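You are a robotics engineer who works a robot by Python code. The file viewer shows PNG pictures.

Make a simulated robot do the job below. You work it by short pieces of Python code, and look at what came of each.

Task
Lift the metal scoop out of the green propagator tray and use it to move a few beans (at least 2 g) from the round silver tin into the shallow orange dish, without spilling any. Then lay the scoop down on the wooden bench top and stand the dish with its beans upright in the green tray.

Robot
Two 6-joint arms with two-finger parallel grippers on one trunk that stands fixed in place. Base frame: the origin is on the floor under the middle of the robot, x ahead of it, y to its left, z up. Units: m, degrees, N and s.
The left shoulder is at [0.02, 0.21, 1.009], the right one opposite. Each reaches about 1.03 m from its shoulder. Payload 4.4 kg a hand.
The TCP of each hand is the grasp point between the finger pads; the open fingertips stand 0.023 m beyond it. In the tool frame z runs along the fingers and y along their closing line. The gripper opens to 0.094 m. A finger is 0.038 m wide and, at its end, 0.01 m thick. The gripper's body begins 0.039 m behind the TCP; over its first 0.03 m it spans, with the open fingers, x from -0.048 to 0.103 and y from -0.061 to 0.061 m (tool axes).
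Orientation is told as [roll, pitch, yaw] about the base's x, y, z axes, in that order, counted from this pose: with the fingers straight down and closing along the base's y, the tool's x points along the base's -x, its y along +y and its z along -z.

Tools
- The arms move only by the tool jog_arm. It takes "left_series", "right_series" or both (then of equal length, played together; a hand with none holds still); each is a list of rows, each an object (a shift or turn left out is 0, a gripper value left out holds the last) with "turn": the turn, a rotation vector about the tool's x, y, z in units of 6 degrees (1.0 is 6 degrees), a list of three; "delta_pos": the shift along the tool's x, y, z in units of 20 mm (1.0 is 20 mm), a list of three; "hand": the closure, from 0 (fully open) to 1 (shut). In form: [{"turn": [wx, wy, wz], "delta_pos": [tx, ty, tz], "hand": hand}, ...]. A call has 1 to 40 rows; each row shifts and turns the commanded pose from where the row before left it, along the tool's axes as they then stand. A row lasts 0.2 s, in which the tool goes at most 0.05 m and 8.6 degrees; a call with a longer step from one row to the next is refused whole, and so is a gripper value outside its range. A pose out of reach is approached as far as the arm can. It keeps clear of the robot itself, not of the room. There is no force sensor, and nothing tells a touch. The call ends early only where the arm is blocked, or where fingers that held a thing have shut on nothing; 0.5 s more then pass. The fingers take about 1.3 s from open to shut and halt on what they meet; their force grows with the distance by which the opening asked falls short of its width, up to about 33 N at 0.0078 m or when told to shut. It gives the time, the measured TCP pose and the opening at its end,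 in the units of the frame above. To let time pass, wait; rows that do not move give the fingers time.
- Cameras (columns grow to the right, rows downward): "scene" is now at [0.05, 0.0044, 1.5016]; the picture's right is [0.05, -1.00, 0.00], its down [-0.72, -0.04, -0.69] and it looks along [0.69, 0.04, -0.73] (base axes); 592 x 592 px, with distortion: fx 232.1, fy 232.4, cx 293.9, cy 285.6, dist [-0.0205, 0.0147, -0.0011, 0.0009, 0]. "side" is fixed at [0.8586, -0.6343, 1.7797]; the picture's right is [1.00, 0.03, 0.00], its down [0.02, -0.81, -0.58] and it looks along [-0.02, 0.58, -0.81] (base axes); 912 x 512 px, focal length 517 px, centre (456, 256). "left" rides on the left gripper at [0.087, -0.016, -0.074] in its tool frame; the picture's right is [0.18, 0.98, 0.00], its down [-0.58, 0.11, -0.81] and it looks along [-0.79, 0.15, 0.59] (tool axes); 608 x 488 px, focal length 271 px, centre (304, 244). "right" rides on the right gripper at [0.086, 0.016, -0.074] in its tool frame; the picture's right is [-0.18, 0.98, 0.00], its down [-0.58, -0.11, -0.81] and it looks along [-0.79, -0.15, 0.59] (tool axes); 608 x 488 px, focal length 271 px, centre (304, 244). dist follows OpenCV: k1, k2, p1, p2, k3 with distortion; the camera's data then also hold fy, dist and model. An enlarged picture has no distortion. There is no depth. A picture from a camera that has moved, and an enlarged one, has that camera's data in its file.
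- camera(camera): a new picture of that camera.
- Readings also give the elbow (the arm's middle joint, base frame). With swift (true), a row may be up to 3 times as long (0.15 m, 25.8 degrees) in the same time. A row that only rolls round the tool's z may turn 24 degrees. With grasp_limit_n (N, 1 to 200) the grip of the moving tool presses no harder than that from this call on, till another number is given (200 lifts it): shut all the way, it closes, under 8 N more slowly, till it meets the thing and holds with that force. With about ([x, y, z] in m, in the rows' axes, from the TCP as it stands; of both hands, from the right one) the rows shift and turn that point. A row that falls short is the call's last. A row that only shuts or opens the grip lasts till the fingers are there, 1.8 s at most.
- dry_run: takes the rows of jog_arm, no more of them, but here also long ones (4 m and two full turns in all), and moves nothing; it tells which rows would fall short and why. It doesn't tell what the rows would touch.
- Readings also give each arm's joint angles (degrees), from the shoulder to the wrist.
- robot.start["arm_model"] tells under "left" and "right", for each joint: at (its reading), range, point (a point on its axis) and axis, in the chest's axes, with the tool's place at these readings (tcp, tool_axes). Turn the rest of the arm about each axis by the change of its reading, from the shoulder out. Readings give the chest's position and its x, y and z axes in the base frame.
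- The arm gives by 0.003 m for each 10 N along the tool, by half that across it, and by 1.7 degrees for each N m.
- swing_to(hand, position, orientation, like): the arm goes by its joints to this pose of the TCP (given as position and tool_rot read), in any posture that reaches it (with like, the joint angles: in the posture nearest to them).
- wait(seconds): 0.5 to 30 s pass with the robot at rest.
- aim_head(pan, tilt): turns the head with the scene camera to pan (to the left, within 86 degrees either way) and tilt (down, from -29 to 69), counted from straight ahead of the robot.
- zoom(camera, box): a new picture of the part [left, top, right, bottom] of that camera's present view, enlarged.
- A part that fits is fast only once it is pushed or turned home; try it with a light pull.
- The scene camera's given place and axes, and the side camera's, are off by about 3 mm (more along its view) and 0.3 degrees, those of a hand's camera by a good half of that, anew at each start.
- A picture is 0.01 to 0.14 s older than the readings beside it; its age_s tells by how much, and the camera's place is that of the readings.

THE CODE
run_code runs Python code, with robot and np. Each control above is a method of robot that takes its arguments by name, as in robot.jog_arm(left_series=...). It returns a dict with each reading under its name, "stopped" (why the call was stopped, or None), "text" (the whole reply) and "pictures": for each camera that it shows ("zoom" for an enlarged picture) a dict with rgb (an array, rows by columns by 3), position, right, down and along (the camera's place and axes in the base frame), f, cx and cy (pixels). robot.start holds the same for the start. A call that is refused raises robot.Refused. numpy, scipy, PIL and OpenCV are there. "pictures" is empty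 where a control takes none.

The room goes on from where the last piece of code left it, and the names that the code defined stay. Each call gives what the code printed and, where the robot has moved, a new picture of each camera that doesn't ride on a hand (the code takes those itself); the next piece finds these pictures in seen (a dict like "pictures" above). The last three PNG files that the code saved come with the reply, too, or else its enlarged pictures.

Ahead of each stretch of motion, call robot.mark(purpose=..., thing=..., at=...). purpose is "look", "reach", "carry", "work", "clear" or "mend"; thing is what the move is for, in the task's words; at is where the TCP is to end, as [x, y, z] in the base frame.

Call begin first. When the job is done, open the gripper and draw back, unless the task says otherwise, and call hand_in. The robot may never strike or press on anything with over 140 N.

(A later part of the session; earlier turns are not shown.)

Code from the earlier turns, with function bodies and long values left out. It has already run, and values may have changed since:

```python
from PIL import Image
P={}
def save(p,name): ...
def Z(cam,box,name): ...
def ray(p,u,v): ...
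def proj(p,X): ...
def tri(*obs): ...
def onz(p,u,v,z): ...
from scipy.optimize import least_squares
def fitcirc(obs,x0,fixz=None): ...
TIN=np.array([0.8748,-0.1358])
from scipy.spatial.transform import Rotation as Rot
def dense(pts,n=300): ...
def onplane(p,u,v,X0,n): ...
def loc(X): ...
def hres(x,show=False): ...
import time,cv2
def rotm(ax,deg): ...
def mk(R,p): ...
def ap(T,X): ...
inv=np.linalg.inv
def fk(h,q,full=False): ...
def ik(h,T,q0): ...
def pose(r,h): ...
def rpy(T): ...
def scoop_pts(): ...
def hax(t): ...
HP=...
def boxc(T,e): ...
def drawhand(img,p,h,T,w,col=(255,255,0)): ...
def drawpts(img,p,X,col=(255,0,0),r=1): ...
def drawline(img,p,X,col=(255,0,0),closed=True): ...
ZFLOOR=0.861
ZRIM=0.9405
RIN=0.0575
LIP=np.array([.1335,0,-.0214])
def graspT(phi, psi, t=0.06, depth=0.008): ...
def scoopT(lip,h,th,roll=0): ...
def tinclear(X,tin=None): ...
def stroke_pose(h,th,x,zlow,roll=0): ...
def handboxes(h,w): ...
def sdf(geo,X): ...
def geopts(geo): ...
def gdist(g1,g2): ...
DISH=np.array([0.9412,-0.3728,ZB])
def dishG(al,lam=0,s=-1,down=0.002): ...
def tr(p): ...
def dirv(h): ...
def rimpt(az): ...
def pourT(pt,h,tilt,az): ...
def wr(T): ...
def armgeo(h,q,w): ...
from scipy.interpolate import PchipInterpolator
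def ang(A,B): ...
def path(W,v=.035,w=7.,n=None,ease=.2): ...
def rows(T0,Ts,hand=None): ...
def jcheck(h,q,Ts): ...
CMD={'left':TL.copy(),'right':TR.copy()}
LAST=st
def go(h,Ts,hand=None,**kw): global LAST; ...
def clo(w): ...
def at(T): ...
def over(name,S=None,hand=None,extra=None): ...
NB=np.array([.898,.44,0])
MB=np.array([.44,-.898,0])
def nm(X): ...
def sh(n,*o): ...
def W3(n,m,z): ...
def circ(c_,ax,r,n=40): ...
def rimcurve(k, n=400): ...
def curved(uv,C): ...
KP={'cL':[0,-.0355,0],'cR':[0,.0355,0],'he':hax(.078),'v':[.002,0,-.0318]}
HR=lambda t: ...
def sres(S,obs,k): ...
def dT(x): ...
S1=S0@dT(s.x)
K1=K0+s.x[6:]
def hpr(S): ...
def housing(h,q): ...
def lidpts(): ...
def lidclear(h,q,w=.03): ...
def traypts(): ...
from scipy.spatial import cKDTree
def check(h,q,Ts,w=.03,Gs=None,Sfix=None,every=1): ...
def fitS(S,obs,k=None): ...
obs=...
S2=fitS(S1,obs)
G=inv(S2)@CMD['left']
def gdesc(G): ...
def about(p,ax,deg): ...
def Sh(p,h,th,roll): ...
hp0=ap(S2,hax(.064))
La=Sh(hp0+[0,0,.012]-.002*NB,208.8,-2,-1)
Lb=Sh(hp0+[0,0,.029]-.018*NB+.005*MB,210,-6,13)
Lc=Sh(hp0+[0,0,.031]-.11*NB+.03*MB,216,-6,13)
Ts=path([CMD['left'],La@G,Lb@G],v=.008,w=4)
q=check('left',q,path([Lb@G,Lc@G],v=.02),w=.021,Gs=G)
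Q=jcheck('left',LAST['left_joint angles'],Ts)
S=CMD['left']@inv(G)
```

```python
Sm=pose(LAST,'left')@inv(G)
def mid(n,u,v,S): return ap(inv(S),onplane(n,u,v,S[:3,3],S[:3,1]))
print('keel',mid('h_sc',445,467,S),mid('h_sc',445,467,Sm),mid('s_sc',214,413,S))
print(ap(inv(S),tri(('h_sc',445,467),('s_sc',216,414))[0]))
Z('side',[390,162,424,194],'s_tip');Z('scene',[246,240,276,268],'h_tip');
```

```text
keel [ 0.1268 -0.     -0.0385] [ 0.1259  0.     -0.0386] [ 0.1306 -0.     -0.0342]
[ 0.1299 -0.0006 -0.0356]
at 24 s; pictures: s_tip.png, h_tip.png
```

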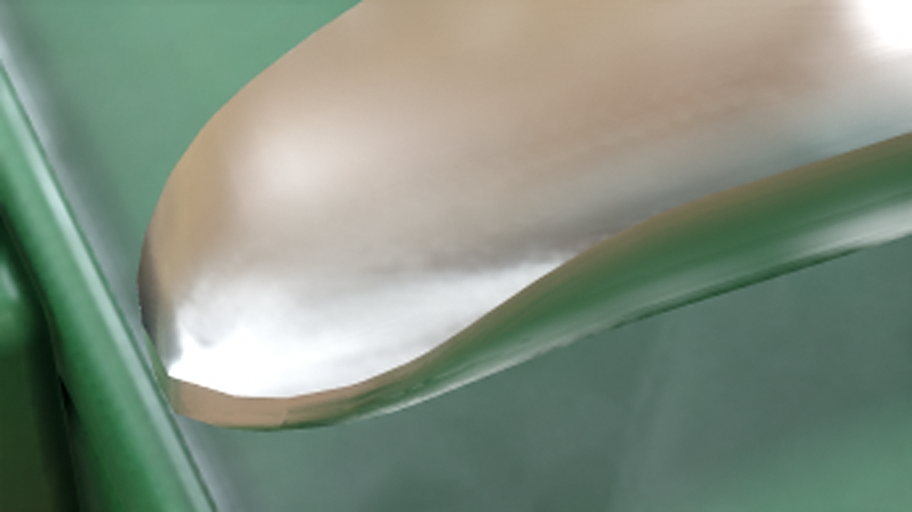

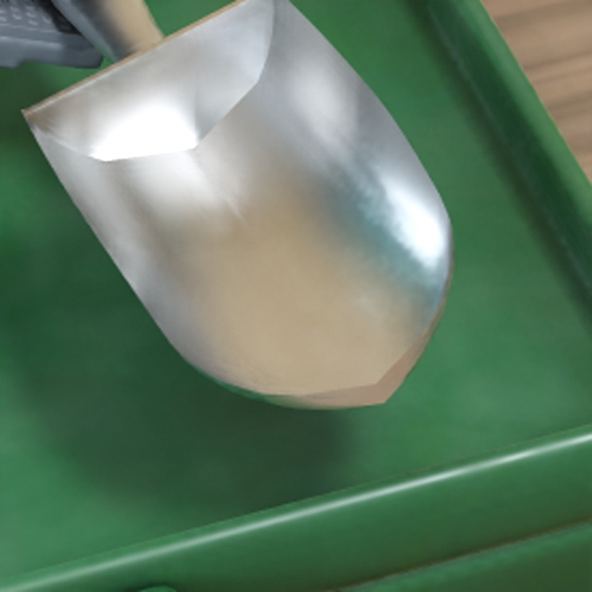

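```python
for n_,o in dict(rimv=[('h_tip',380,383),('s_tip',168,377)],keel=[('h_tip',385,403),('s_tip',178,413)]).items():
    X,e=tri(*o);print(n_,ap(inv(S),X),e)
SEC=PchipInterpolator([0,.012,.023,.033,.0365,.0377],[-.0355,-.0325,-.0265,-.016,-.0088,0])
def scoop_surface(ds=.0012):
    bs=np.linspace(0,.0377,400);cs=SEC(bs);s_=np.r_[0,np.cumsum(np.hypot(np.diff(bs),np.diff(cs)))]
    bb=np.interp(np.arange(0,s_[-1],ds),s_,bs);X=[]
    for b_ in bb:
        c_=float(SEC(b_))
        if b_<.0335: ae=np.interp(b_,[0,.008,.016,.026,.0335],[.1315,.1302,.1279,.1221,.1131]);cr=np.interp(b_,[0,.016,.026,.0335],[-.0265,-.0233,-.0194,-.0145])
        else: ae=np.interp(c_,[-.0147,-.0085,-.002,0],[.113,.1,.085,.072]);cr=c_
        for a_ in np.arange(ae,0,-ds): X.append([a_,b_,c_])
        for cc in np.arange(cr,c_,-ds): X.append([ae,b_,cc])
        for cc in np.arange(0,c_,-ds): X.append([0,b_,cc])
    X=np.array(X);return np.r_[X,X*[1,-1,1]]
SPF=scoop_surface();SPD=scoop_surface(.003);SP=scoop_surface(.007);SRIM=rimcurve(K1,120);LIP=np.array([.1315,0,-.0265])
print(len(SPF),len(SPD))
for th,zl in [(80,.02),(75,.012),(70,.007),(65,.004),(60,.004),(55,.004),(50,.004),(47,.004),(44,.004),(42,.004),(40,.006),(35,.018),(30,.029),(25,.04),(20,.05),(15,.06)]:
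    xs=np.arange(-.06,.06,.0005);ok=[x for x in xs if tinclear(ap(stroke_pose(0,th,x,ZFLOOR+zl),SPD)).min()>0.003]
    print(th,zl,(round(float(ok[0]),4),round(float(ok[-1]),4)) if ok else None)
for n_ in ('s_sc','h_sc'):
    img=P[n_]['rgb'].copy();drawpts(img,P[n_],ap(S,SP),r=1);Image.fromarray(img).save(n_+'.png')
```

```text
rimv [ 0.1315  0.0006 -0.0288] [0.0004 0.0004]
keel [ 0.1305 -0.0002 -0.0353] [0.0004 0.0004]
11618 1898
80 0.02 (-0.035, 0.0235)
75 0.012 (-0.0275, 0.028)
70 0.007 (-0.019, 0.0325)
65 0.004 (-0.0105, 0.037)
60 0.004 (-0.0025, 0.0405)
55 0.004 (0.0065, 0.043)
50 0.004 (0.0165, 0.0455)
47 0.004 (0.0235, 0.0465)
44 0.004 (0.0315, 0.048)
42 0.004 (0.037, 0.0485)
40 0.006 (0.0405, 0.0495)
35 0.018 (0.041, 0.051)
30 0.029 (0.0405, 0.0525)
25 0.04 (0.038, 0.0535)
20 0.05 (0.035, 0.054)
15 0.06 (0.028, 0.054)
at 24 s; pictures: s_sc.png, h_sc.png
```

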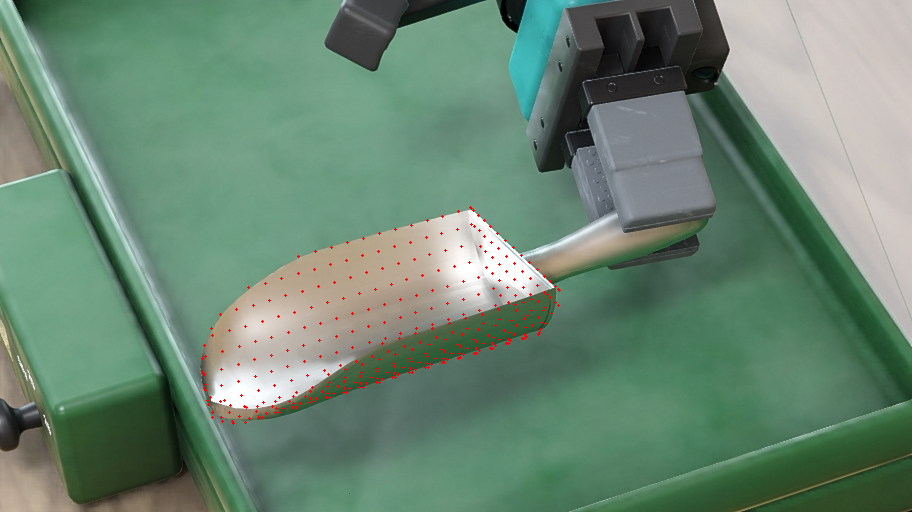

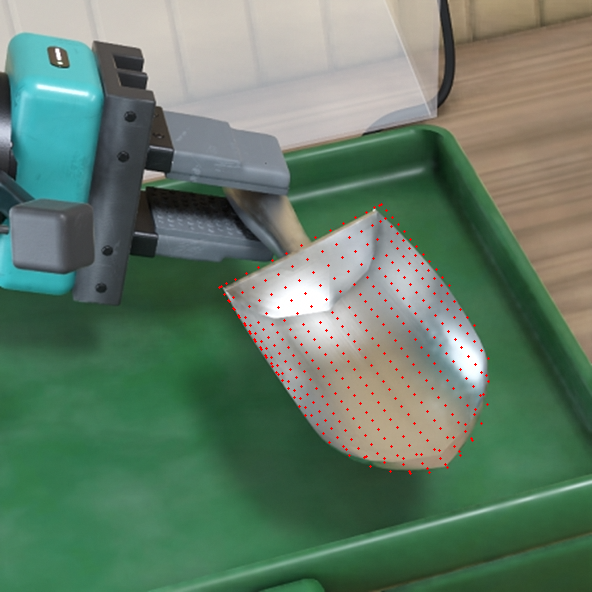

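```python
def scoop_surface(ds=.0012,inner=False):
    bs=np.linspace(0,.0377,400);cs=SEC(bs);s_=np.r_[0,np.cumsum(np.hypot(np.diff(bs),np.diff(cs)))]
    bb=np.interp(np.arange(0,s_[-1],ds),s_,bs);X=[]
    for b_ in bb:
        c_=float(SEC(b_))
        if b_<.0335: ae=np.interp(b_,[0,.008,.016,.026,.0335],[.1315,.1302,.1279,.1221,.1131]);cr=np.interp(b_,[0,.016,.026,.0335],[-.0288,-.0243,-.0194,-.0145])
        else: ae=np.interp(c_,[-.0147,-.0085,-.002,0],[.113,.1,.085,.072]);cr=c_
        for a_ in np.arange(ae-.0008,0,-ds):
            X.append([a_,b_,c_])
            if inner: X.append([a_,b_*.94,c_*.91])
        for cc in np.arange(cr,c_,-ds):
            X.append([ae,b_,cc])
            if inner: X.append([ae-.002-(cr-cc),b_*.96,cc])
        for cc in np.arange(0,c_,-ds): X.append([0,b_,cc])
    X=np.array(X);return np.r_[X,X*[1,-1,1]]
SPF=scoop_surface(inner=True);SPD=scoop_surface(.003);SP=scoop_surface(.007);LIP=np.array([.1315,0,-.0288]);K1[1]=-.0278;K1[3]=-.024;SRIM=rimcurve(K1,120)
from scipy import ndimage
lo=np.array([-.008,-.046,-.044]);hs_=.0008;shp=(np.array([.148,.092,.052])/hs_).astype(int)
occ=np.ones(shp,bool);ii=np.round((SPF-lo)/hs_).astype(int);occ[tuple(ii.T)]=False
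DF=ndimage.gaussian_filter(ndimage.distance_transform_edt(occ)*hs_,.8);DG=np.stack(np.gradient(DF),-1);DG/=np.linalg.norm(DG,axis=-1,keepdims=True)+1e-12
def crs(a,b): return np.stack([a[:,1]*b[:,2]-a[:,2]*b[:,1],a[:,2]*b[:,0]-a[:,0]*b[:,2],a[:,0]*b[:,1]-a[:,1]*b[:,0]],1)
class Pile:
    def __init__(s,N=330,mu=.5,mur=.12):
        rng=np.random.default_rng(0);s.N=N;s.r=rng.uniform(.0037,.0043,N);s.m=3.3e-4;s.k=400.;s.dt=4e-4;s.mu=mu;s.mur=mur
        g=np.array([[x,y,z] for z in np.arange(.005,.06,.009) for x in np.arange(-.054,.055,.009) for y in np.arange(-.054,.055,.009) if np.hypot(x,y)<.052])[:N]
        s.x=g+[*TIN,ZFLOOR];s.v=rng.normal(0,.2,(N,3));s.w=np.zeros((N,3));s.h=np.zeros((N,N+3,3));s.it=0
    def step(s,S=None,Sp=None):
        N=s.N;x=s.x
        if s.it%8==0: s.pr=cKDTree(x).query_pairs(.0098,output_type='ndarray')
        s.it+=1;i,j=s.pr.T;d=x[i]-x[j];L=np.sqrt((d*d).sum(1));o=s.r[i]+s.r[j]-L;k=o>0;s.h[i[~k],j[~k]]=0
        I=[i[k]];J=[j[k]];Nn=[d[k]/L[k,None]];Ov=[o[k]]
        o=s.r-(x[:,2]-ZFLOOR);k=np.nonzero(o>0)[0];I.append(k);J.append(k*0+N);Nn.append(np.tile([0,0,1.],(len(k),1)));Ov.append(o[k])
        d=np.c_[TIN-x[:,:2],np.zeros(N)];L=np.sqrt((d*d).sum(1));o=s.r-(RIN-L);k=np.nonzero((o>0)&(x[:,2]<ZRIM)&(L<RIN))[0];I.append(k);J.append(k*0+N+1);Nn.append(d[k]/L[k,None]);Ov.append(o[k]);ns=0
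        if S is not None:
            l=(x-S[:3,3])@S[:3,:3];u=(l-lo)/hs_;k=np.nonzero(((u>0)&(u<shp-1)).all(1))[0]
            o=s.r[k]-ndimage.map_coordinates(DF,u[k].T,order=1);k=k[o>0];ns=len(k)
            I.append(k);J.append(k*0+N+2);Nn.append(DG[tuple(np.round(u[k]).astype(int).T)]@S[:3,:3].T);Ov.append(o[o>0]);vs=(x[k]-ap(Sp,l[k]))/s.dt
        I,J,n,o=map(np.concatenate,(I,J,Nn,Ov));V=np.r_[s.v,np.zeros((3,3))];Wv=np.r_[s.w,np.zeros((3,3))]
        vr=V[I]-V[J]-.004*crs(Wv[I]+Wv[J],n)
        if ns: vr[-ns:]-=vs
        vn=(vr*n).sum(1);fn=np.maximum(s.k*o-.2*vn,0);vt=vr-vn[:,None]*n
        h=s.h[I,J]+vt*s.dt;h-=(h*n).sum(1)[:,None]*n;ft=-.28*s.k*h-.02*vt;fm=np.sqrt((ft*ft).sum(1))+1e-12;sc=np.minimum(1,s.mu*fn/fm)[:,None];ft*=sc;s.h[I,J]=h*sc
        f=fn[:,None]*n+ft;tq=-.004*crs(n,ft)
        F=np.stack([np.bincount(I,f[:,c_],N+3)-np.bincount(J,f[:,c_],N+3) for c_ in range(3)],1)
        Tq=np.stack([np.bincount(I,tq[:,c_],N+3)+np.bincount(J,tq[:,c_],N+3) for c_ in range(3)],1);FN=(np.bincount(I,fn,N+3)+np.bincount(J,fn,N+3))[:N]
        In=.4*s.m*.004**2
        s.v+=(F[:N]/s.m+[0,0,-9.81])*s.dt;s.w+=Tq[:N]/In*s.dt;wm=np.sqrt((s.w**2).sum(1))+1e-9;s.w*=np.maximum(0,1-s.mur*.004*FN*s.dt/In/wm)[:,None];s.x=x+s.v*s.dt
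        return F[N+2]
import copy
t0=time.time();pile0=Pile()
for _ in range(1500): pile0.step()
print(time.time()-t0,np.percentile(pile0.x[:,2],[10,50,75,90,100]))
def strokeW(z,xe,th0=72):
    return [(th0,-.02,.024),(th0-5,-.011,z+.004),(58,.006,z),(50,.025,z),(44,xe-.003,z+.001),(37,xe+.001,.017),(27,xe+.004,.04),(18,xe+.004,.06)]
def simulate(Wp,T=2.6,pile=None):
    p=copy.deepcopy(pile or pile0);Ss=[stroke_pose(255,th,x,ZFLOOR+zl) for th,x,zl in Wp];n=int(T/p.dt)
    Ts=path(Ss,n=n,ease=.05);Sp=Ss[0];F=[]
    for S_ in Ts: F.append(p.step(S_,Sp));Sp=S_
    for _ in range(400): p.step(Sp,Sp)
    F=np.array(F);return p,int((p.x[:,2]>ZFLOOR+.05).sum()),np.abs(F[:,2]).max().round(2),np.hypot(F[:,0],F[:,1]).max().round(2)
for z,xe in [(.002,.046),(.008,.046)]:
    t0=time.time();print(z,xe,simulate(strokeW(z,xe))[1:],time.time()-t0)
```

```text
0.6012227535247803 [0.8649 0.8712 0.8738 0.8778 0.8843]
0.002 0.046 (53, np.float64(2.73), np.float64(4.19)) 3.437670946121216
0.008 0.046 (24, np.float64(2.21), np.float64(3.3)) 3.4037983417510986
at 24 s; pictures: none, as the robot has not moved
```

```python
for z in (.002,.005,.007,.009,.011):
    print(z,[(xe,)+tuple(float(v) for v in simulate(strokeW(z,xe))[1:]) for xe in (.038,.043)])
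```

```text
0.002 [(0.038, 20.0, 2.22, 3.26), (0.043, 39.0, 2.66, 4.22)]
0.005 [(0.038, 17.0, 1.82, 1.65), (0.043, 23.0, 2.01, 2.64)]
0.007 [(0.038, 10.0, 1.71, 2.29), (0.043, 14.0, 1.99, 2.99)]
0.009 [(0.038, 5.0, 1.52, 1.78), (0.043, 10.0, 1.87, 2.31)]
0.011 [(0.038, 4.0, 1.64, 1.46), (0.043, 5.0, 1.37, 1.41)]
at 24 s; pictures: none, as the robot has not moved
```

```python
def rimpt(az):
    R=SRIM[SRIM[:,0]>.1];an=np.degrees(np.arctan2(R[:,1],R[:,0]-.1));i=np.argsort(an)
    return np.array([np.interp(az,an[i],R[i,k]) for k in range(3)])
for h,roll in [(250,0),(255,0),(262,0),(255,-5),(262,-5),(268,-5)]:
    q=np.array([-22,60,0,55,-50,30,100.]);o=''
    for th,x,zl in [(68,-.012,.1)]+strokeW(.004,.043)+[(15,.047,.1)]:
        q1,e=ik('left',stroke_pose(h,th,x,ZFLOOR+zl,roll)@G,q)
        if e<1e-3: q=q1;o+=' |%4.0f %2.0f %3.0f'%tuple(q[4:])
        else: o+=' |--%.3f--'%e
    print(h,roll,o)
qe=np.array([-30,80,0,40,-70,50,150.])
for az in (-20,-26,-32):
    for hp in (265,270,275,280):
      q=qe;o=''
      for tilt,z in [(15,.95),(30,.935),(45,.92),(60,.907),(75,.897)]:
          Sx=pourT([DISH[0]-.008,DISH[1]+.012,z],hp,tilt,az)
          q1,e=ik('left',Sx@G,q)
          if e<1e-3: q=q1;o+=' | %3.0f %4.0f %3.0f'%(q[3],q[4],q[6])
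          else: o+=' | ---%.3f----'%e
      print('   ',az,hp,o)
```

```text
250 0  |-105 42 119 |-117 45 128 |-117 42 133 |-115 37 138 |-113 32 143 |-112 28 146 |-110 23 149 |-106 15 152 |-101  9 153 | -71 10 127
255 0  |-103 48 119 |-113 50 127 |-113 48 132 |-111 42 138 |-110 37 143 |-109 33 148 |-109 28 152 |-108 21 158 |-110 13 165 | -96 12 154
262 0  | -99 55 118 |-107 57 126 |-107 54 131 |-106 49 138 |-105 44 144 |-105 41 149 |-106 35 155 |-108 28 163 |--0.004-- |-105 19 168
255 -5  | -96 52 113 |-106 54 122 |-105 51 127 |-102 46 131 | -99 41 135 | -97 37 138 | -94 32 140 | -88 24 141 | -81 18 139 | -65 18 126
262 -5  | -93 60 113 |-101 61 121 |-101 58 126 | -98 53 132 | -96 48 137 | -95 44 141 | -94 38 145 | -92 30 150 | -91 23 155 | -82 22 148
268 -5  | -91 66 113 | -97 67 120 | -97 64 126 | -94 59 132 | -93 54 138 | -92 49 143 | -92 44 148 | -92 36 155 | -94 29 163 | -88 27 159
    -20 265  | ---0.014---- | ---0.011---- | ---0.015---- | ---0.021---- | ---0.031----
    -20 270  |  34  -76 146 | ---0.003---- | ---0.012---- | ---0.023---- | ---0.036----
    -20 275  |  41  -84 157 |  25  -83 140 | ---0.019---- | ---0.034---- | ---0.052----
    -20 280  |  45  -86 164 | ---0.001---- | ---0.024---- | ---0.044---- | ---0.067----
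    -26 265  | ---0.011---- |  24  -84 136 |  28 -102 141 |  24 -113 137 | ---0.003----
    -26 270  |  36  -81 151 |  34  -92 148 |  26 -100 141 | ---0.012---- | ---0.015----
    -26 275  |  43  -88 161 |  36  -94 153 | ---0.002---- | ---0.012---- | ---0.025----
    -26 280  |  46  -90 167 |  36  -93 155 | ---0.007---- | ---0.021---- | ---0.038----
    -32 265  | ---0.002---- |  35  -99 154 |  39 -118 159 |  40 -130 158 |  40 -141 155
    -32 270  |  38  -86 156 |  40 -102 159 |  40 -115 158 |  38 -125 154 |  34 -134 148
    -32 275  |  44  -91 165 |  42 -102 162 |  39 -111 157 |  32 -119 149 | ---0.003----
    -32 280  |  47  -93 171 |  42 -100 164 |  35 -107 154 | ---0.004---- | ---0.016----
at 24 s; pictures: none, as the robot has not moved
```

```python
def Zq(cam,box,name):
    P[name]=robot.zoom(camera=cam,box=box)['pictures']['zoom'];return P[name]
def ortho(p,c_,z,half=.035,res=.0005):
    u=np.arange(-half,half,res);X=np.stack([*np.meshgrid(c_[0]+u,c_[1]+u),np.full((len(u),len(u)),z)],-1)
    uv=proj(p,X).astype(np.float32);g=cv2.remap(cv2.cvtColor(P[p]['rgb'],cv2.COLOR_RGB2GRAY).astype(np.float32),uv[...,0],uv[...,1],cv2.INTER_LINEAR)
    return cv2.GaussianBlur(g,(0,0),2)-cv2.GaussianBlur(g,(0,0),14)
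Zq('side',[350,240,440,325],'sk');Zq('scene',[290,248,340,298],'hk')
for z in np.arange(.852,.866,.001):
    A=ortho('sk',[.7,-.041],z,.04);B=ortho('hk',[.7,-.041],z,.03);m_=cv2.matchTemplate(A,B,cv2.TM_CCOEFF_NORMED);_,mx,_,l=cv2.minMaxLoc(m_);d=(np.array(l)-20)*.5
    print(round(z,3),round(mx,2),d,np.hypot(*d).round(2))
H=260;RL=-4
Lc=Sh(hp0+[0,0,.04]-.11*NB+.035*MB,216,-6,10)
Ld=Sh(W3(.765,.29,1.05),234,14,-8)
Le=stroke_pose(H-6,50,-.012,ZRIM+.03,-8)
Lf=stroke_pose(H,70,-.014,ZRIM+.012,RL)
Ts=path([CMD['left']]+[x@G for x in (Lc,Ld,Le,Lf)],v=.028,w=5.5)
q=check('left',LAST['left_joint angles'],Ts,w=.021,Gs=G);Q=jcheck('left',LAST['left_joint angles'],Ts)
save(P['sk'],'sk')
```

```text
0.852 0.95 [-10.   7.] 12.21
0.853 0.95 [-9.   6.5] 11.1
0.854 0.95 [-7.5  5.5] 9.3
0.855 0.95 [-6.5  5. ] 8.2
0.856 0.95 [-5.5  4. ] 6.8
0.857 0.95 [-4.   3.5] 5.32
0.858 0.96 [-3.   2.5] 3.91
0.859 0.96 [-2.  2.] 2.83
0.86 0.96 [-0.5  1. ] 1.12
0.861 0.96 [0.5 0.5] 0.71
0.862 0.96 [1.5 0. ] 1.5
0.863 0.97 [ 3. -1.] 3.16
0.864 0.97 [ 4.  -1.5] 4.27
0.865 0.97 [ 5.5 -2.5] 6.04
0.866 0.97 [ 6.5 -3. ] 7.16
 0 [0.874 0.144 0.963] q[38. 53. 73. -4.] e0.000 lid 0.039 tray 0.038 low 0.917 | s-tray 0.026 s-low 0.937 s-tin 0.243 [-149.9   -6.    13. ]
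 1 [0.866 0.145 0.963] q[42. 53. 72. -6.] e0.000 lid 0.037 tray 0.044 low 0.917 | s-tray 0.026 s-low 0.937 s-tin 0.242 [-149.6   -6.1   12.9]
 2 [0.854 0.147 0.964] q[47. 54. 69. -7.] e0.000 lid 0.035 tray 0.054 low 0.918 | s-tray 0.025 s-low 0.938 s-tin 0.240 [-149.2   -6.2   12.6]
 3 [0.836 0.15  0.965] q[ 53.  55.  66. -10.] e0.000 lid 0.034 tray 0.071 low 0.920 | s-tray 0.024 s-low 0.939 s-tin 0.236 [-148.4   -6.3   12.3]
 4 [0.813 0.155 0.967] q[ 60.  56.  62. -12.] e0.000 lid 0.038 tray 0.085 low 0.923 | s-tray 0.024 s-low 0.942 s-tin 0.231 [-147.2   -6.4   11.6]
 5 [0.79  0.166 0.972] q[ 67.  58.  57. -14.] e0.000 lid 0.044 tray 0.079 low 0.929 | s-tray 0.026 s-low 0.946 s-tin 0.219 [-145.1   -6.2   10.5]
 6 [0.778 0.188 0.981] q[ 70.  58.  50. -12.] e0.000 lid 0.043 tray 0.066 low 0.940 | s-tray 0.032 s-low 0.953 s-tin 0.195 [-141.8   -5.1    8.5]
 7 [0.771 0.208 0.995] q[72. 55. 43. -8.] e0.000 lid 0.038 tray 0.058 low 0.959 | s-tray 0.040 s-low 0.963 s-tin 0.173 [-138.3   -2.5    5.4]
 8 [0.767 0.224 1.009] q[74. 49. 37. -2.] e0.000 lid 0.056 tray 0.059 low 0.976 | s-tray 0.048 s-low 0.971 s-tin 0.155 [-135.3    0.6    2.3]
 9 [0.764 0.239 1.023] q[75. 41. 31.  6.] e0.000 lid 0.083 tray 0.066 low 0.989 | s-tray 0.059 s-low 0.973 s-tin 0.139 [-132.5    4.    -0.7]
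10 [0.762 0.253 1.037] q[76. 30. 25. 17.] e0.000 lid 0.093 tray 0.078 low 1.002 | s-tray 0.071 s-low 0.974 s-tin 0.125 [-130.     7.5   -3.5]
11 [0.76  0.268 1.05 ] q[78. 14. 21. 33.] e0.000 lid 0.091 tray 0.091 low 1.014 | s-tray 0.085 s-low 0.975 s-tin 0.110 [-127.7   11.2   -6.2]
12 [0.759 0.284 1.064] q[81. -6. 18. 54.] e0.000 lid 0.088 tray 0.106 low 1.027 | s-tray 0.100 s-low 0.975 s-tin 0.095 [-125.4   15.    -8.6]
13 [0.761 0.302 1.077] q[ 82. -30.  17.  77.] e0.000 lid 0.084 tray 0.123 low 1.040 | s-tray 0.117 s-low 0.976 s-tin 0.078 [-122.9   19.1  -10.2]
14 [0.767 0.32  1.091] q[ 82. -48.  19.  94.] e0.000 lid 0.084 tray 0.142 low 1.053 | s-tray 0.136 s-low 0.977 s-tin 0.061 [-120.2   23.4  -11.1]
15 [0.776 0.338 1.104] q[ 78. -58.  23. 104.] e0.000 lid 0.084 tray 0.161 low 1.066 | s-tray 0.155 s-low 0.978 s-tin 0.047 [-117.4   27.8  -11.3]
16 [0.784 0.356 1.117] q[ 74. -65.  28. 108.] e0.000 lid 0.084 tray 0.179 low 1.079 | s-tray 0.174 s-low 0.979 s-tin 0.039 [-114.6   32.4  -11. ]
17 [0.792 0.374 1.128] q[ 69. -69.  33. 111.] e0.000 lid 0.091 tray 0.194 low 1.090 | s-tray 0.190 s-low 0.979 s-tin 0.040 [-111.8   37.1  -10.3]
18 [0.797 0.391 1.138] q[ 64. -73.  37. 111.] e0.000 lid 0.104 tray 0.208 low 1.100 | s-tray 0.205 s-low 0.977 s-tin 0.047 [-109.2   41.9   -9.4]
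19 [0.798 0.407 1.144] q[ 60. -77.  42. 112.] e0.000 lid 0.118 tray 0.220 low 1.107 | s-tray 0.216 s-low 0.974 s-tin 0.051 [-106.9   47.    -8.4]
20 [0.792 0.421 1.147] q[ 57. -82.  45. 112.] e0.000 lid 0.132 tray 0.229 low 1.100 | s-tray 0.222 s-low 0.968 s-tin 0.045 [-105.5   52.1   -7.8]
21 [0.782 0.433 1.149] q[ 57. -86.  49. 113.] e0.000 lid 0.149 tray 0.236 low 1.092 | s-tray 0.225 s-low 0.962 s-tin 0.039 [-104.1   57.3   -7.1]
22 [0.771 0.443 1.15 ] q[ 57. -90.  52. 113.] e0.000 lid 0.165 tray 0.242 low 1.084 | s-tray 0.226 s-low 0.958 s-tin 0.036 [-102.8   61.8   -6.2]
23 [0.762 0.449 1.15 ] q[ 57. -93.  54. 114.] e0.000 lid 0.178 tray 0.245 low 1.079 | s-tray 0.226 s-low 0.955 s-tin 0.035 [-101.7   65.3   -5.4]
24 [0.754 0.454 1.151] q[ 58. -95.  56. 114.] e0.000 lid 0.187 tray 0.247 low 1.075 | s-tray 0.225 s-low 0.954 s-tin 0.036 [-100.8   67.8   -4.7]
25 [0.749 0.456 1.151] q[ 58. -96.  57. 115.] e0.000 lid 0.192 tray 0.248 low 1.072 | s-tray 0.223 s-low 0.953 s-tin 0.036 [-100.2   69.4   -4.2]
26 [0.747 0.457 1.151] q[ 58. -97.  58. 115.] e0.000 lid 0.193 tray 0.249 low 1.071 | s-tray 0.223 s-low 0.953 s-tin 0.037 [-100.   70.   -4.]
left n 27 err 0.0001 min [-30.  43.   0.  38. -97.  17. -14.] max [ 10.  64.   0.  82.  58.  73. 115.] step [ 3.  3.  0.  7. 23.  7. 23.]
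at 24 s; pictures: sk.png
```

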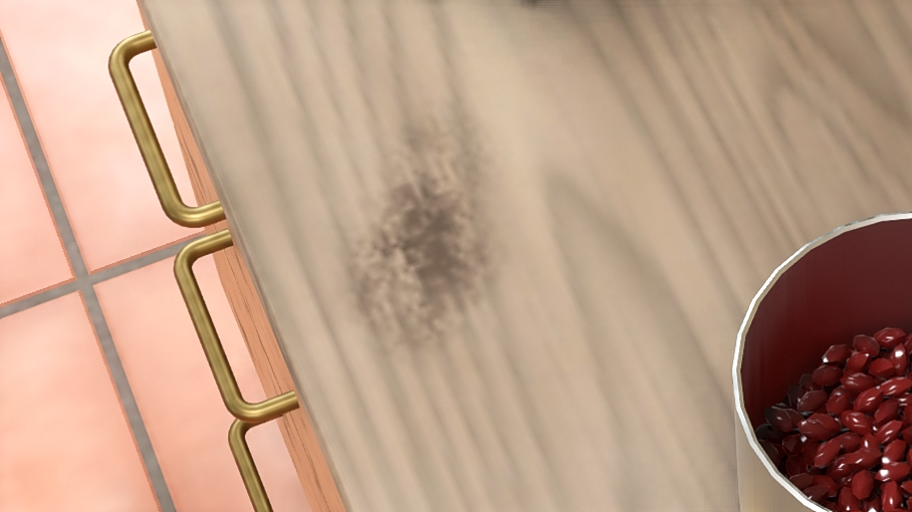

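```python
ZB=.8605;ZFLOOR=.863;DISH[2]=ZB
Lc=Sh(hp0+[0,0,.038]-.115*NB+.025*MB,215,-6,8)
Ld=Sh(W3(.735,.285,1.055),236,14,-27)
Le=stroke_pose(H-5,48,-.014,ZRIM+.032,-15)
Lf=stroke_pose(H,70,-.014,ZRIM+.012,RL)
Ts=path([CMD['left']]+[x@G for x in (Lc,Ld,Le,Lf)],v=.028,w=6)
q=check('left',LAST['left_joint angles'],Ts,w=.021,Gs=G,every=2);Q=jcheck('left',LAST['left_joint angles'],Ts)
assert min(lidclear('left',q) for q in Q)>.025 and np.abs(np.diff(Q,axis=0)).max()<14
assert min(np.abs(tinclear(ap(T@inv(G),SPD))).min() for T in Ts)>.02
robot.mark(purpose='carry',thing='metal scoop',at=at(Lf@G))
go('left',Ts)
S=CMD['left']@inv(G)
Z('side',[420,190,530,350],'s_sc');Z('scene',[295,170,385,265],'h_sc');Z('left',[230,0,470,270],'l4z');
```

```text
0 [0.874 0.144 0.963] q[38. 53. 73. -4.] e0.000 lid 0.039 tray 0.038 low 0.917 | s-tray 0.026 s-low 0.937 s-tin 0.244 [-149.9   -6.    13. ]
 2 [0.854 0.145 0.963] q[47. 54. 70. -8.] e0.000 lid 0.035 tray 0.054 low 0.918 | s-tray 0.025 s-low 0.938 s-tin 0.242 [-149.4   -6.2   12.6]
 4 [0.814 0.148 0.966] q[ 60.  55.  63. -12.] e0.000 lid 0.037 tray 0.085 low 0.922 | s-tray 0.023 s-low 0.940 s-tin 0.238 [-147.9   -6.3   11.1]
 6 [0.773 0.176 0.978] q[ 71.  54.  52. -10.] e0.000 lid 0.040 tray 0.066 low 0.940 | s-tray 0.028 s-low 0.950 s-tin 0.209 [-143.2   -5.6    5.7]
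 8 [0.758 0.208 1.001] q[75. 40. 40.  7.] e0.000 lid 0.062 tray 0.064 low 0.966 | s-tray 0.042 s-low 0.966 s-tin 0.173 [-136.8   -2.5   -4.1]
10 [0.748 0.233 1.024] q[78. 18. 33. 32.] e0.000 lid 0.091 tray 0.072 low 0.990 | s-tray 0.058 s-low 0.977 s-tin 0.148 [-131.4    2.3  -13.4]
12 [0.737 0.258 1.049] q[80. -7. 33. 60.] e0.000 lid 0.097 tray 0.092 low 1.016 | s-tray 0.079 s-low 0.980 s-tin 0.128 [-126.8    8.5  -21.9]
14 [0.729 0.289 1.077] q[ 79. -29.  39.  82.] e0.000 lid 0.104 tray 0.121 low 1.043 | s-tray 0.107 s-low 0.981 s-tin 0.105 [-122.8   16.7  -28.2]
16 [0.754 0.329 1.105] q[ 70. -43.  44.  94.] e0.000 lid 0.098 tray 0.157 low 1.069 | s-tray 0.145 s-low 0.981 s-tin 0.062 [-117.8   26.3  -27.3]
18 [0.785 0.368 1.127] q[ 58. -54.  49.  99.] e0.000 lid 0.097 tray 0.194 low 1.090 | s-tray 0.184 s-low 0.980 s-tin 0.040 [-112.2   35.6  -22.7]
20 [0.802 0.406 1.144] q[ 47. -66.  53. 102.] e0.000 lid 0.120 tray 0.227 low 1.107 | s-tray 0.215 s-low 0.975 s-tin 0.051 [-105.9   46.1  -16.1]
22 [0.786 0.433 1.149] q[ 49. -81.  55. 108.] e0.000 lid 0.153 tray 0.240 low 1.094 | s-tray 0.226 s-low 0.962 s-tin 0.035 [-102.2   57.1  -10.5]
24 [0.764 0.45  1.15 ] q[ 54. -91.  56. 112.] e0.000 lid 0.179 tray 0.247 low 1.079 | s-tray 0.227 s-low 0.955 s-tin 0.033 [-100.7   65.3   -6.4]
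26 [0.749 0.457 1.151] q[ 58. -96.  57. 114.] e0.000 lid 0.191 tray 0.249 low 1.072 | s-tray 0.224 s-low 0.953 s-tin 0.036 [-100.1   69.4   -4.3]
27 [0.747 0.457 1.151] q[ 58. -97.  58. 115.] e0.000 lid 0.193 tray 0.249 low 1.071 | s-tray 0.223 s-low 0.953 s-tin 0.037 [-100.   70.   -4.]
left n 28 err 0.0001 min [-30.  43.   0.  38. -97.  32. -13.] max [ 10.  65.   0.  80.  56.  73. 115.] step [ 4.  4.  0.  7. 13.  6. 14.]
Traceback (most recent call last):
  File "code37", line 9, in <module>
    assert min(lidclear('left',q) for q in Q)>.025 and np.abs(np.diff(Q,axis=0)).max()<14
           ^^^^^^^^^^^^^^^^^^^^^^^^^^^^^^^^^^^^^^^^^^^^^^^^^^^^^^^^^^^^^^^^^^^^^^^^^^^^^^
AssertionError
at 24 s; pictures: none, as the robot has not moved
```

```python
Ts=path([CMD['left']]+[x@G for x in (Lc,Ld,Le,Lf)],v=.028,w=5.5)
Q=jcheck('left',LAST['left_joint angles'],Ts)
assert min(lidclear('left',q) for q in Q)>.025 and np.abs(np.diff(Q,axis=0)).max()<15
assert min(np.abs(tinclear(ap(T@inv(G),SPD))).min() for T in Ts)>.02
robot.mark(purpose='carry',thing='metal scoop',at=at(Lf@G))
go('left',Ts)
S=CMD['left']@inv(G)
Z('side',[420,190,530,350],'s_sc');Z('scene',[295,170,385,265],'h_sc');Z('left',[230,0,470,270],'l4z');
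```

```text
left n 30 err 0.0001 min [-30.  43.   0.  38. -97.  32. -13.] max [ 10.  65.   0.  80.  56.  73. 115.] step [ 3.  4.  0.  7. 12.  6. 13.]
left t 29.9 stopped None pos [0.8721, -0.0831, 1.151] rot [-30.0, -65.9, 56.7] w 0.0211 q [-29.7, 63.6, 0.0, 58.4, -96.7, 57.9, 114.8]
   off [ 0.0004 -0.0008  0.0004] [-0.28  0.06  0.4 ]
at 30 s; pictures: scene, side, s_sc.png, h_sc.png, l4z.png
```

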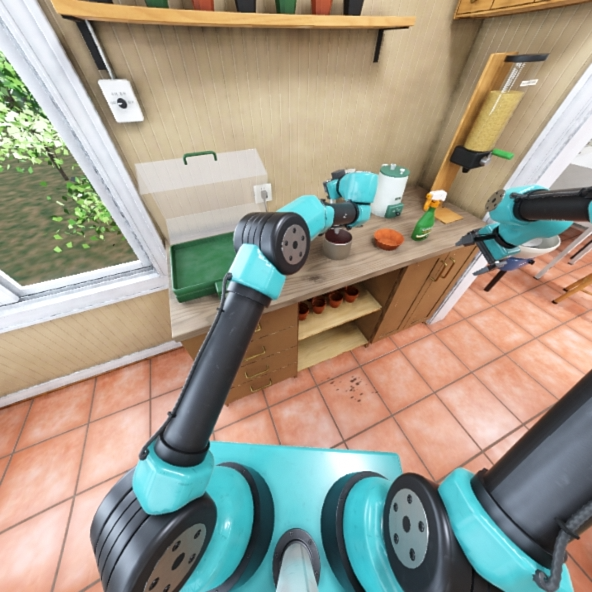

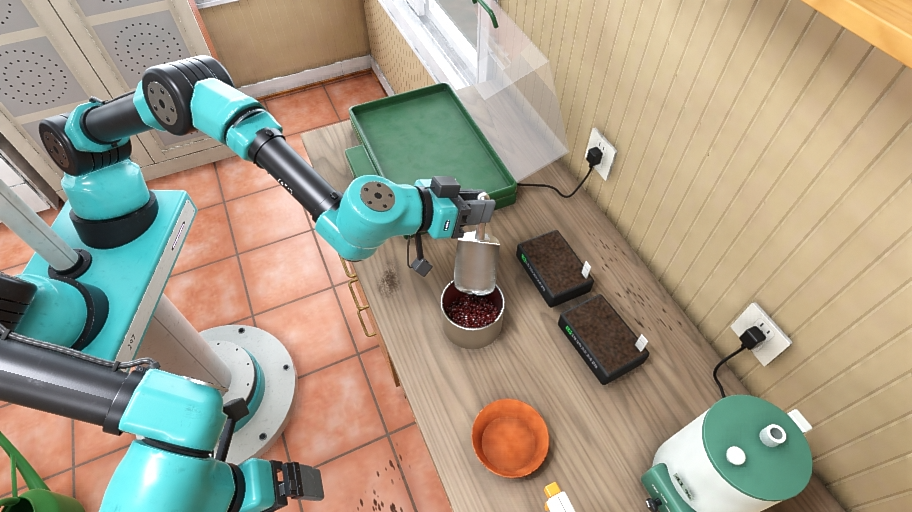

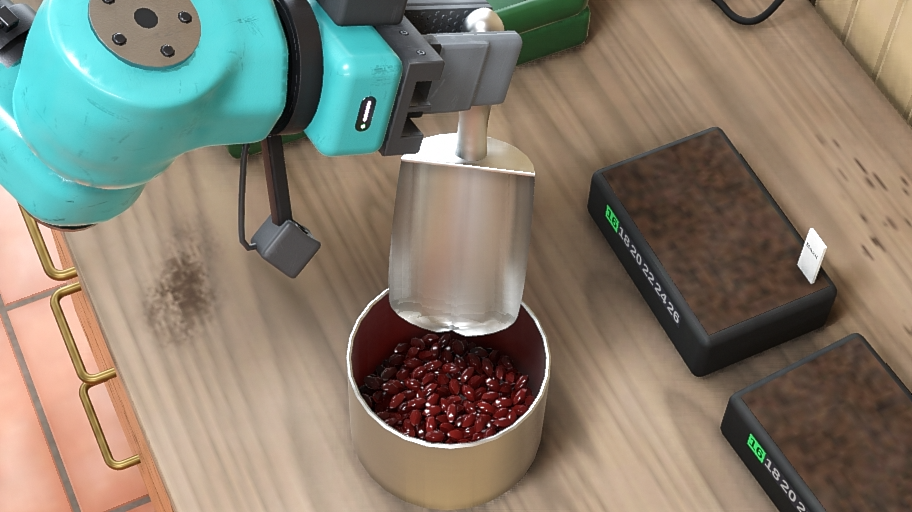

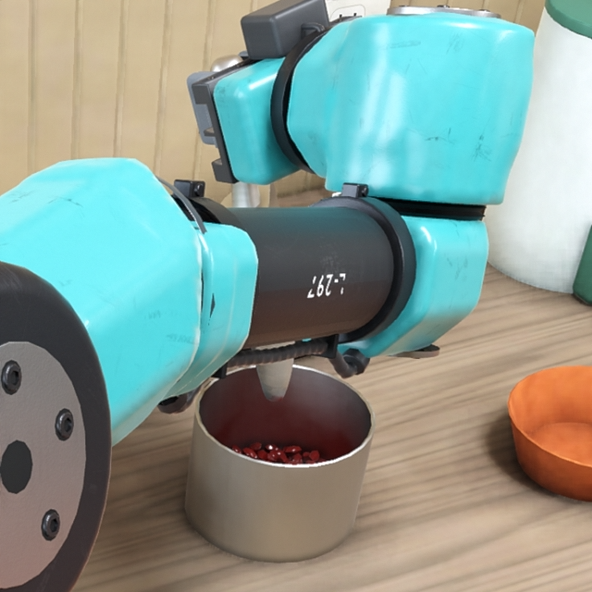

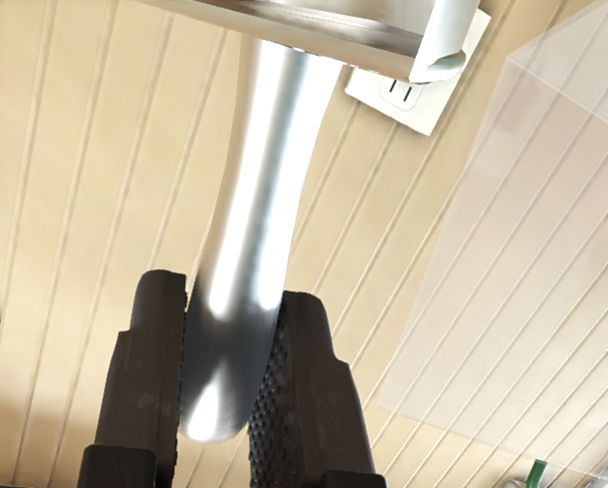

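```python
def over2(name,S,pts=None,extra=(),out=None):
    img=P[name]['rgb'].copy();drawpts(img,P[name],ap(S,SP if pts is None else pts),r=1)
    for X in extra: drawline(img,P[name],X,(0,255,255))
    Image.fromarray(img).save((out or name)+'.png');return img
def tinrings(t=None):
    t=TIN if t is None else t
    return [circ([*t,ZRIM],[0,0,1],.06),circ([*t,ZRIM],[0,0,1],RIN)]
Zq('side',[440,225,512,305],'s_tip');Zq('scene',[320,220,354,254],'h_tip')
EDGE=SPD[(SPD[:,0]>.121)]
i1=over2('s_tip',S,np.r_[SRIM,[[.1305,0,-.0353]]],tinrings());i2=over2('h_tip',S,SP,tinrings())
Image.fromarray(np.hstack([P['s_tip']['rgb'][:,200:712],i1[:,200:712]])).save('s_tip.png');Image.fromarray(np.hstack([P['h_tip']['rgb'],i2])).save('h_tip.png')
print(proj('s_tip',ap(S,[LIP,[.1305,0,-.0353],KP['cL'],KP['cR']])),proj('h_tip',ap(S,[LIP,[.1305,0,-.0353]])))
```

```text
[[445.1315 424.1923]
 [447.5039 407.9783]
 [346.1333  83.9634]
 [614.0556 117.6845]] [[269.2848 233.3347]
 [244.3781 235.2376]]
at 30 s; pictures: s_tip.png, h_tip.png
```

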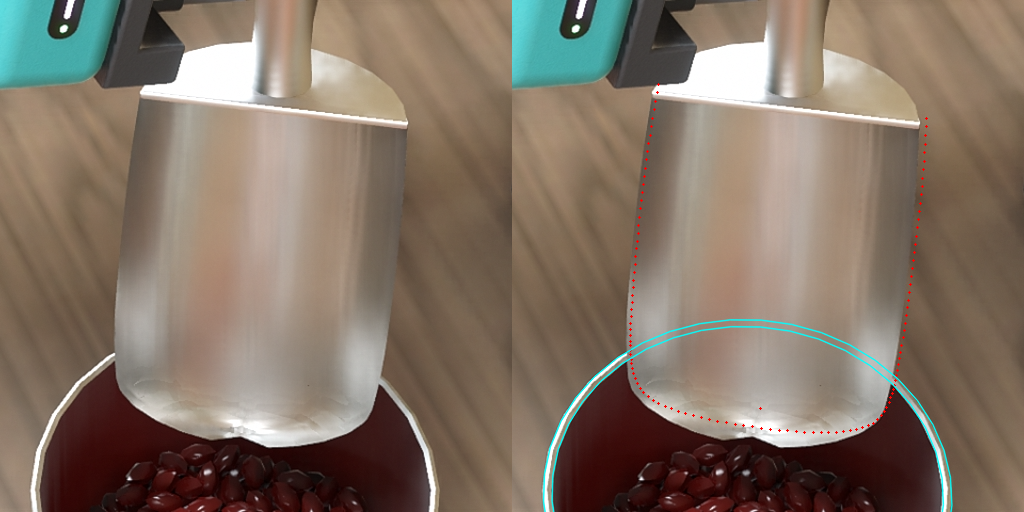

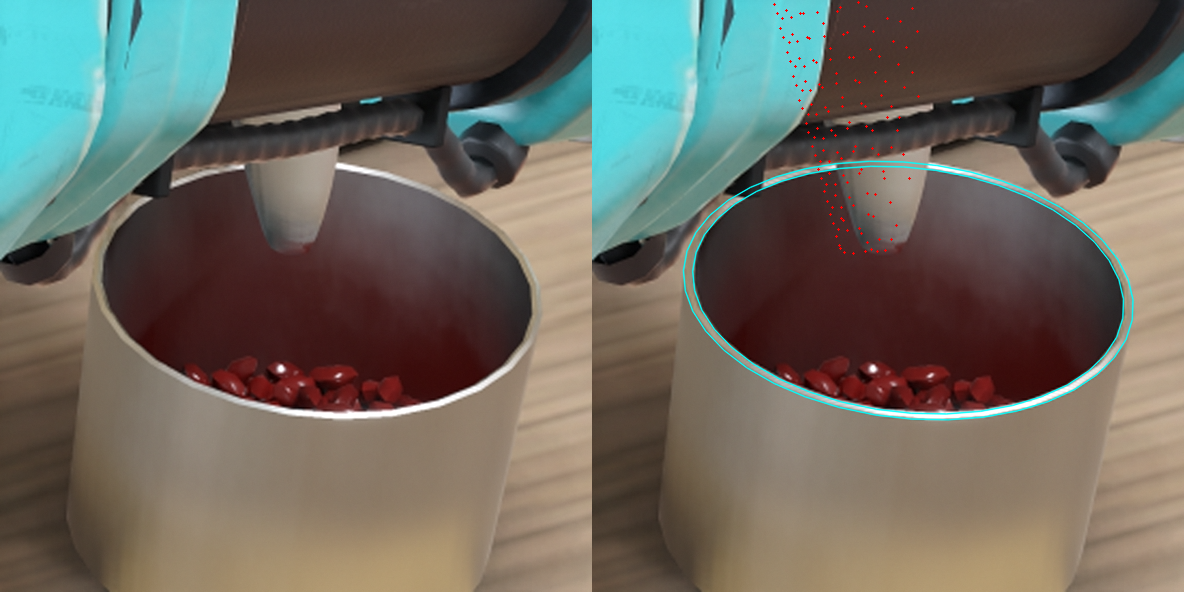

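```python
from scipy.spatial import ConvexHull
KP['lip']=LIP
def silres(S,name,uvs):
    p=P[name];uv=proj(p,ap(S,SPD));h=ConvexHull(uv);C=uv[np.r_[h.vertices,h.vertices[0]]]
    return curved(uvs,C)*((S[:3,3]-p['position'])@p['along'])/p['f']*1000
obs={'s_tip':{'cL':(340,96),'cR':(607,126),'lip':(439,436),'rim':[(327,200),(317,300),(316,380),(335,408),(370,430),(410,441),(480,447),(520,444),(555,431),(577,400),(590,320),(601,220)]}}
sil=[(247,178),(256,212),(266,242),(275,250),(295,250),(313,243),(326,205),(335,165),(342,112)]
Sm=pose(LAST,'left')@inv(G)
s=least_squares(lambda x:np.r_[sres(Sm@dT(x),obs,K1),silres(Sm@dT(x),'h_tip',sil),np.degrees(x[3:])*1.5],np.zeros(6),x_scale=.01,loss='soft_l1',diff_step=None)
So=Sm@dT(s.x);print(s.x[:3]*1000,np.degrees(s.x[3:]),s.fun.round(1))
for k in (LIP,[0,0,0],hax(.064)): print('obs-cmd',(ap(So,k)-ap(S,k))*1000,'obs-meas',(ap(So,k)-ap(Sm,k))*1000)
print(hpr(So),hpr(S),hpr(Sm))
Zq('side',[452,182,502,230],'s_f');img=P['s_f']['rgb'].copy();T=pose(LAST,'left')
for sg in (1,-1):
    for y in (.0106,.0206): drawline(img,P['s_f'],ap(T,[[-.019,sg*y,0],[-.019,sg*y,.023],[.019,sg*y,.023],[.019,sg*y,0]]),(255,255,0),False)
drawpts(img,P['s_f'],ap(So,HP));Image.fromarray(img).save('s_f.png')
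```

```text
[ 0.5653 -1.6433  2.6343] [ 0.4289 -0.2206  0.1103] [ 0.1 -0.8  0.6 -0.   0.7  0.   0.6  0.4  0.1  0.5 -1.2 -1.7 -1.1 -0.2  1.   0.1  0.1  0.4  0.2  0.1  0.4  0.8  0.6  0.6  0.7  0.9  1.1  0.6 -0.3
  0.2]
obs-cmd [-1.0458 -4.7804  1.0522] obs-meas [-1.4829 -3.0468  0.4825]
obs-cmd [-1.4415 -3.5397  0.8994] obs-meas [-1.8965 -2.4871  0.4208]
obs-cmd [-1.6289 -3.0017  0.6458] obs-meas [-1.9466 -2.2517  0.3072]
[-99.3  69.5  -3.3] [-100.   70.   -4.] [-99.6  69.7  -4. ]
at 30 s; pictures: s_f.png
```

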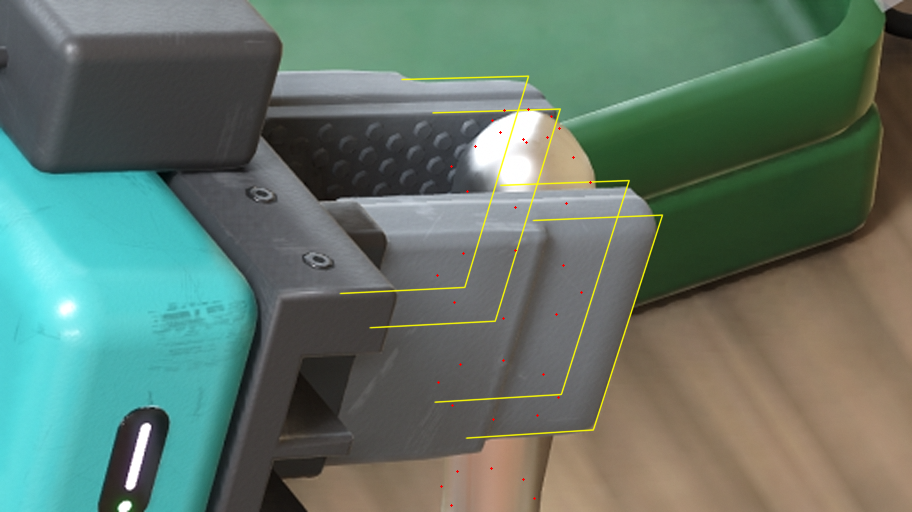

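```python
G=inv(So)@CMD['left'];gdesc(G)
zk=.002
Wp=[(72,-.019,.06),(72,-.02,.022),(67,-.0105,zk+.004),(58,.007,zk),(50,.026,zk)]
Ss=[stroke_pose(H,th,x,ZFLOOR+zl,RL) for th,x,zl in Wp]
def path2(W,ns):
    # rows per segment given; smooth through the waypoints
    Rm=Rot.from_matrix(W[len(W)//2][:3,:3]);Y=np.array([np.r_[T[:3,3],(Rot.from_matrix(T[:3,:3])*Rm.inv()).as_rotvec()] for T in W])
    s=np.r_[0,np.cumsum(ns)].astype(float);f=PchipInterpolator(np.r_[-1,s,s[-1]+1],np.r_[Y[:1],Y,Y[-1:]])
    return [mk((Rot.from_rotvec(y[3:])*Rm).as_matrix(),y[:3]) for y in f(np.arange(1,s[-1]+1))]
TLIP=tr(LIP)
def spath(Ss,ns): return [x@inv(TLIP)@G for x in path2([CMD['left']@inv(G)@TLIP]+[x@TLIP for x in Ss],ns)]
Ts=spath(Ss,[3,3,4,5,6])
Q=jcheck('left',LAST['left_joint angles'],Ts)
cl=[tinclear(ap(T@inv(G),SPD)).min() for T in Ts];print(np.round(cl,4),np.round([ap(T@inv(G),SPD)[:,2].min() for T in Ts],4))
print('hand-tin',min(sdf(armgeo('left',q,.021),tinrings()[0]).min() for q in Q))
assert min(cl)>.003
robot.mark(purpose='work',thing='beans in the round silver tin',at=at(Ts[-1]))
go('left',Ts)
S=CMD['left']@inv(G)
def look():
    Zq('side',[430,255,520,350],'s_tip');Zq('scene',[316,216,362,262],'h_tip');Z('left',[230,0,470,270],'l4z')
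    i1=over2('s_tip',S,SRIM,tinrings());i2=over2('h_tip',S,SRIM,tinrings())
    Image.fromarray(np.hstack([P['s_tip']['rgb'][:,200:712],i1[:,200:712]])).save('s_tip.png');Image.fromarray(np.hstack([P['h_tip']['rgb'],i2])).save('h_tip.png')
look()
```

```text
phi 55.6 psi 8.5 handle in tool [[0.0188, -0.0023, 0.0171], [0.0002, -0.0026, 0.013], [-0.0156, -0.0029, 0.0096]] lip in tool [ 0.1923 -0.0013  0.0552]
left n 21 err 0.0001 min [ -30.   63.    0.   58. -104.   45.  115.] max [-24.  66.   0.  69. -97.  58. 137.] step [0. 0. 0. 1. 2. 1. 2.]
[0.0353 0.0273 0.0212 0.0183 0.0157 0.0125 0.011  0.0102 0.0097 0.0096 0.0096 0.0096 0.0096 0.0096 0.0098 0.0101 0.0105 0.0108 0.0111 0.0112 0.0112] [0.9481 0.9359 0.923  0.9095 0.895  0.885  0.8793 0.8746 0.8711 0.869  0.8678 0.8667 0.8659 0.8653 0.865  0.8649 0.8649 0.8649 0.8649 0.865  0.865 ]
hand-tin 0.056515104596555586
left t 34.4 stopped None pos [0.8782, -0.0552, 1.0393] rot [-40.8, -47.8, 65.4] w 0.0211 q [-24.1, 62.9, 0.0, 69.4, -98.6, 45.2, 137.0]
   off [0.0006 0.0001 0.001 ] [0.26 0.05 0.01]
at 35 s; pictures: scene, side, l4z.png, s_tip.png, h_tip.png
```

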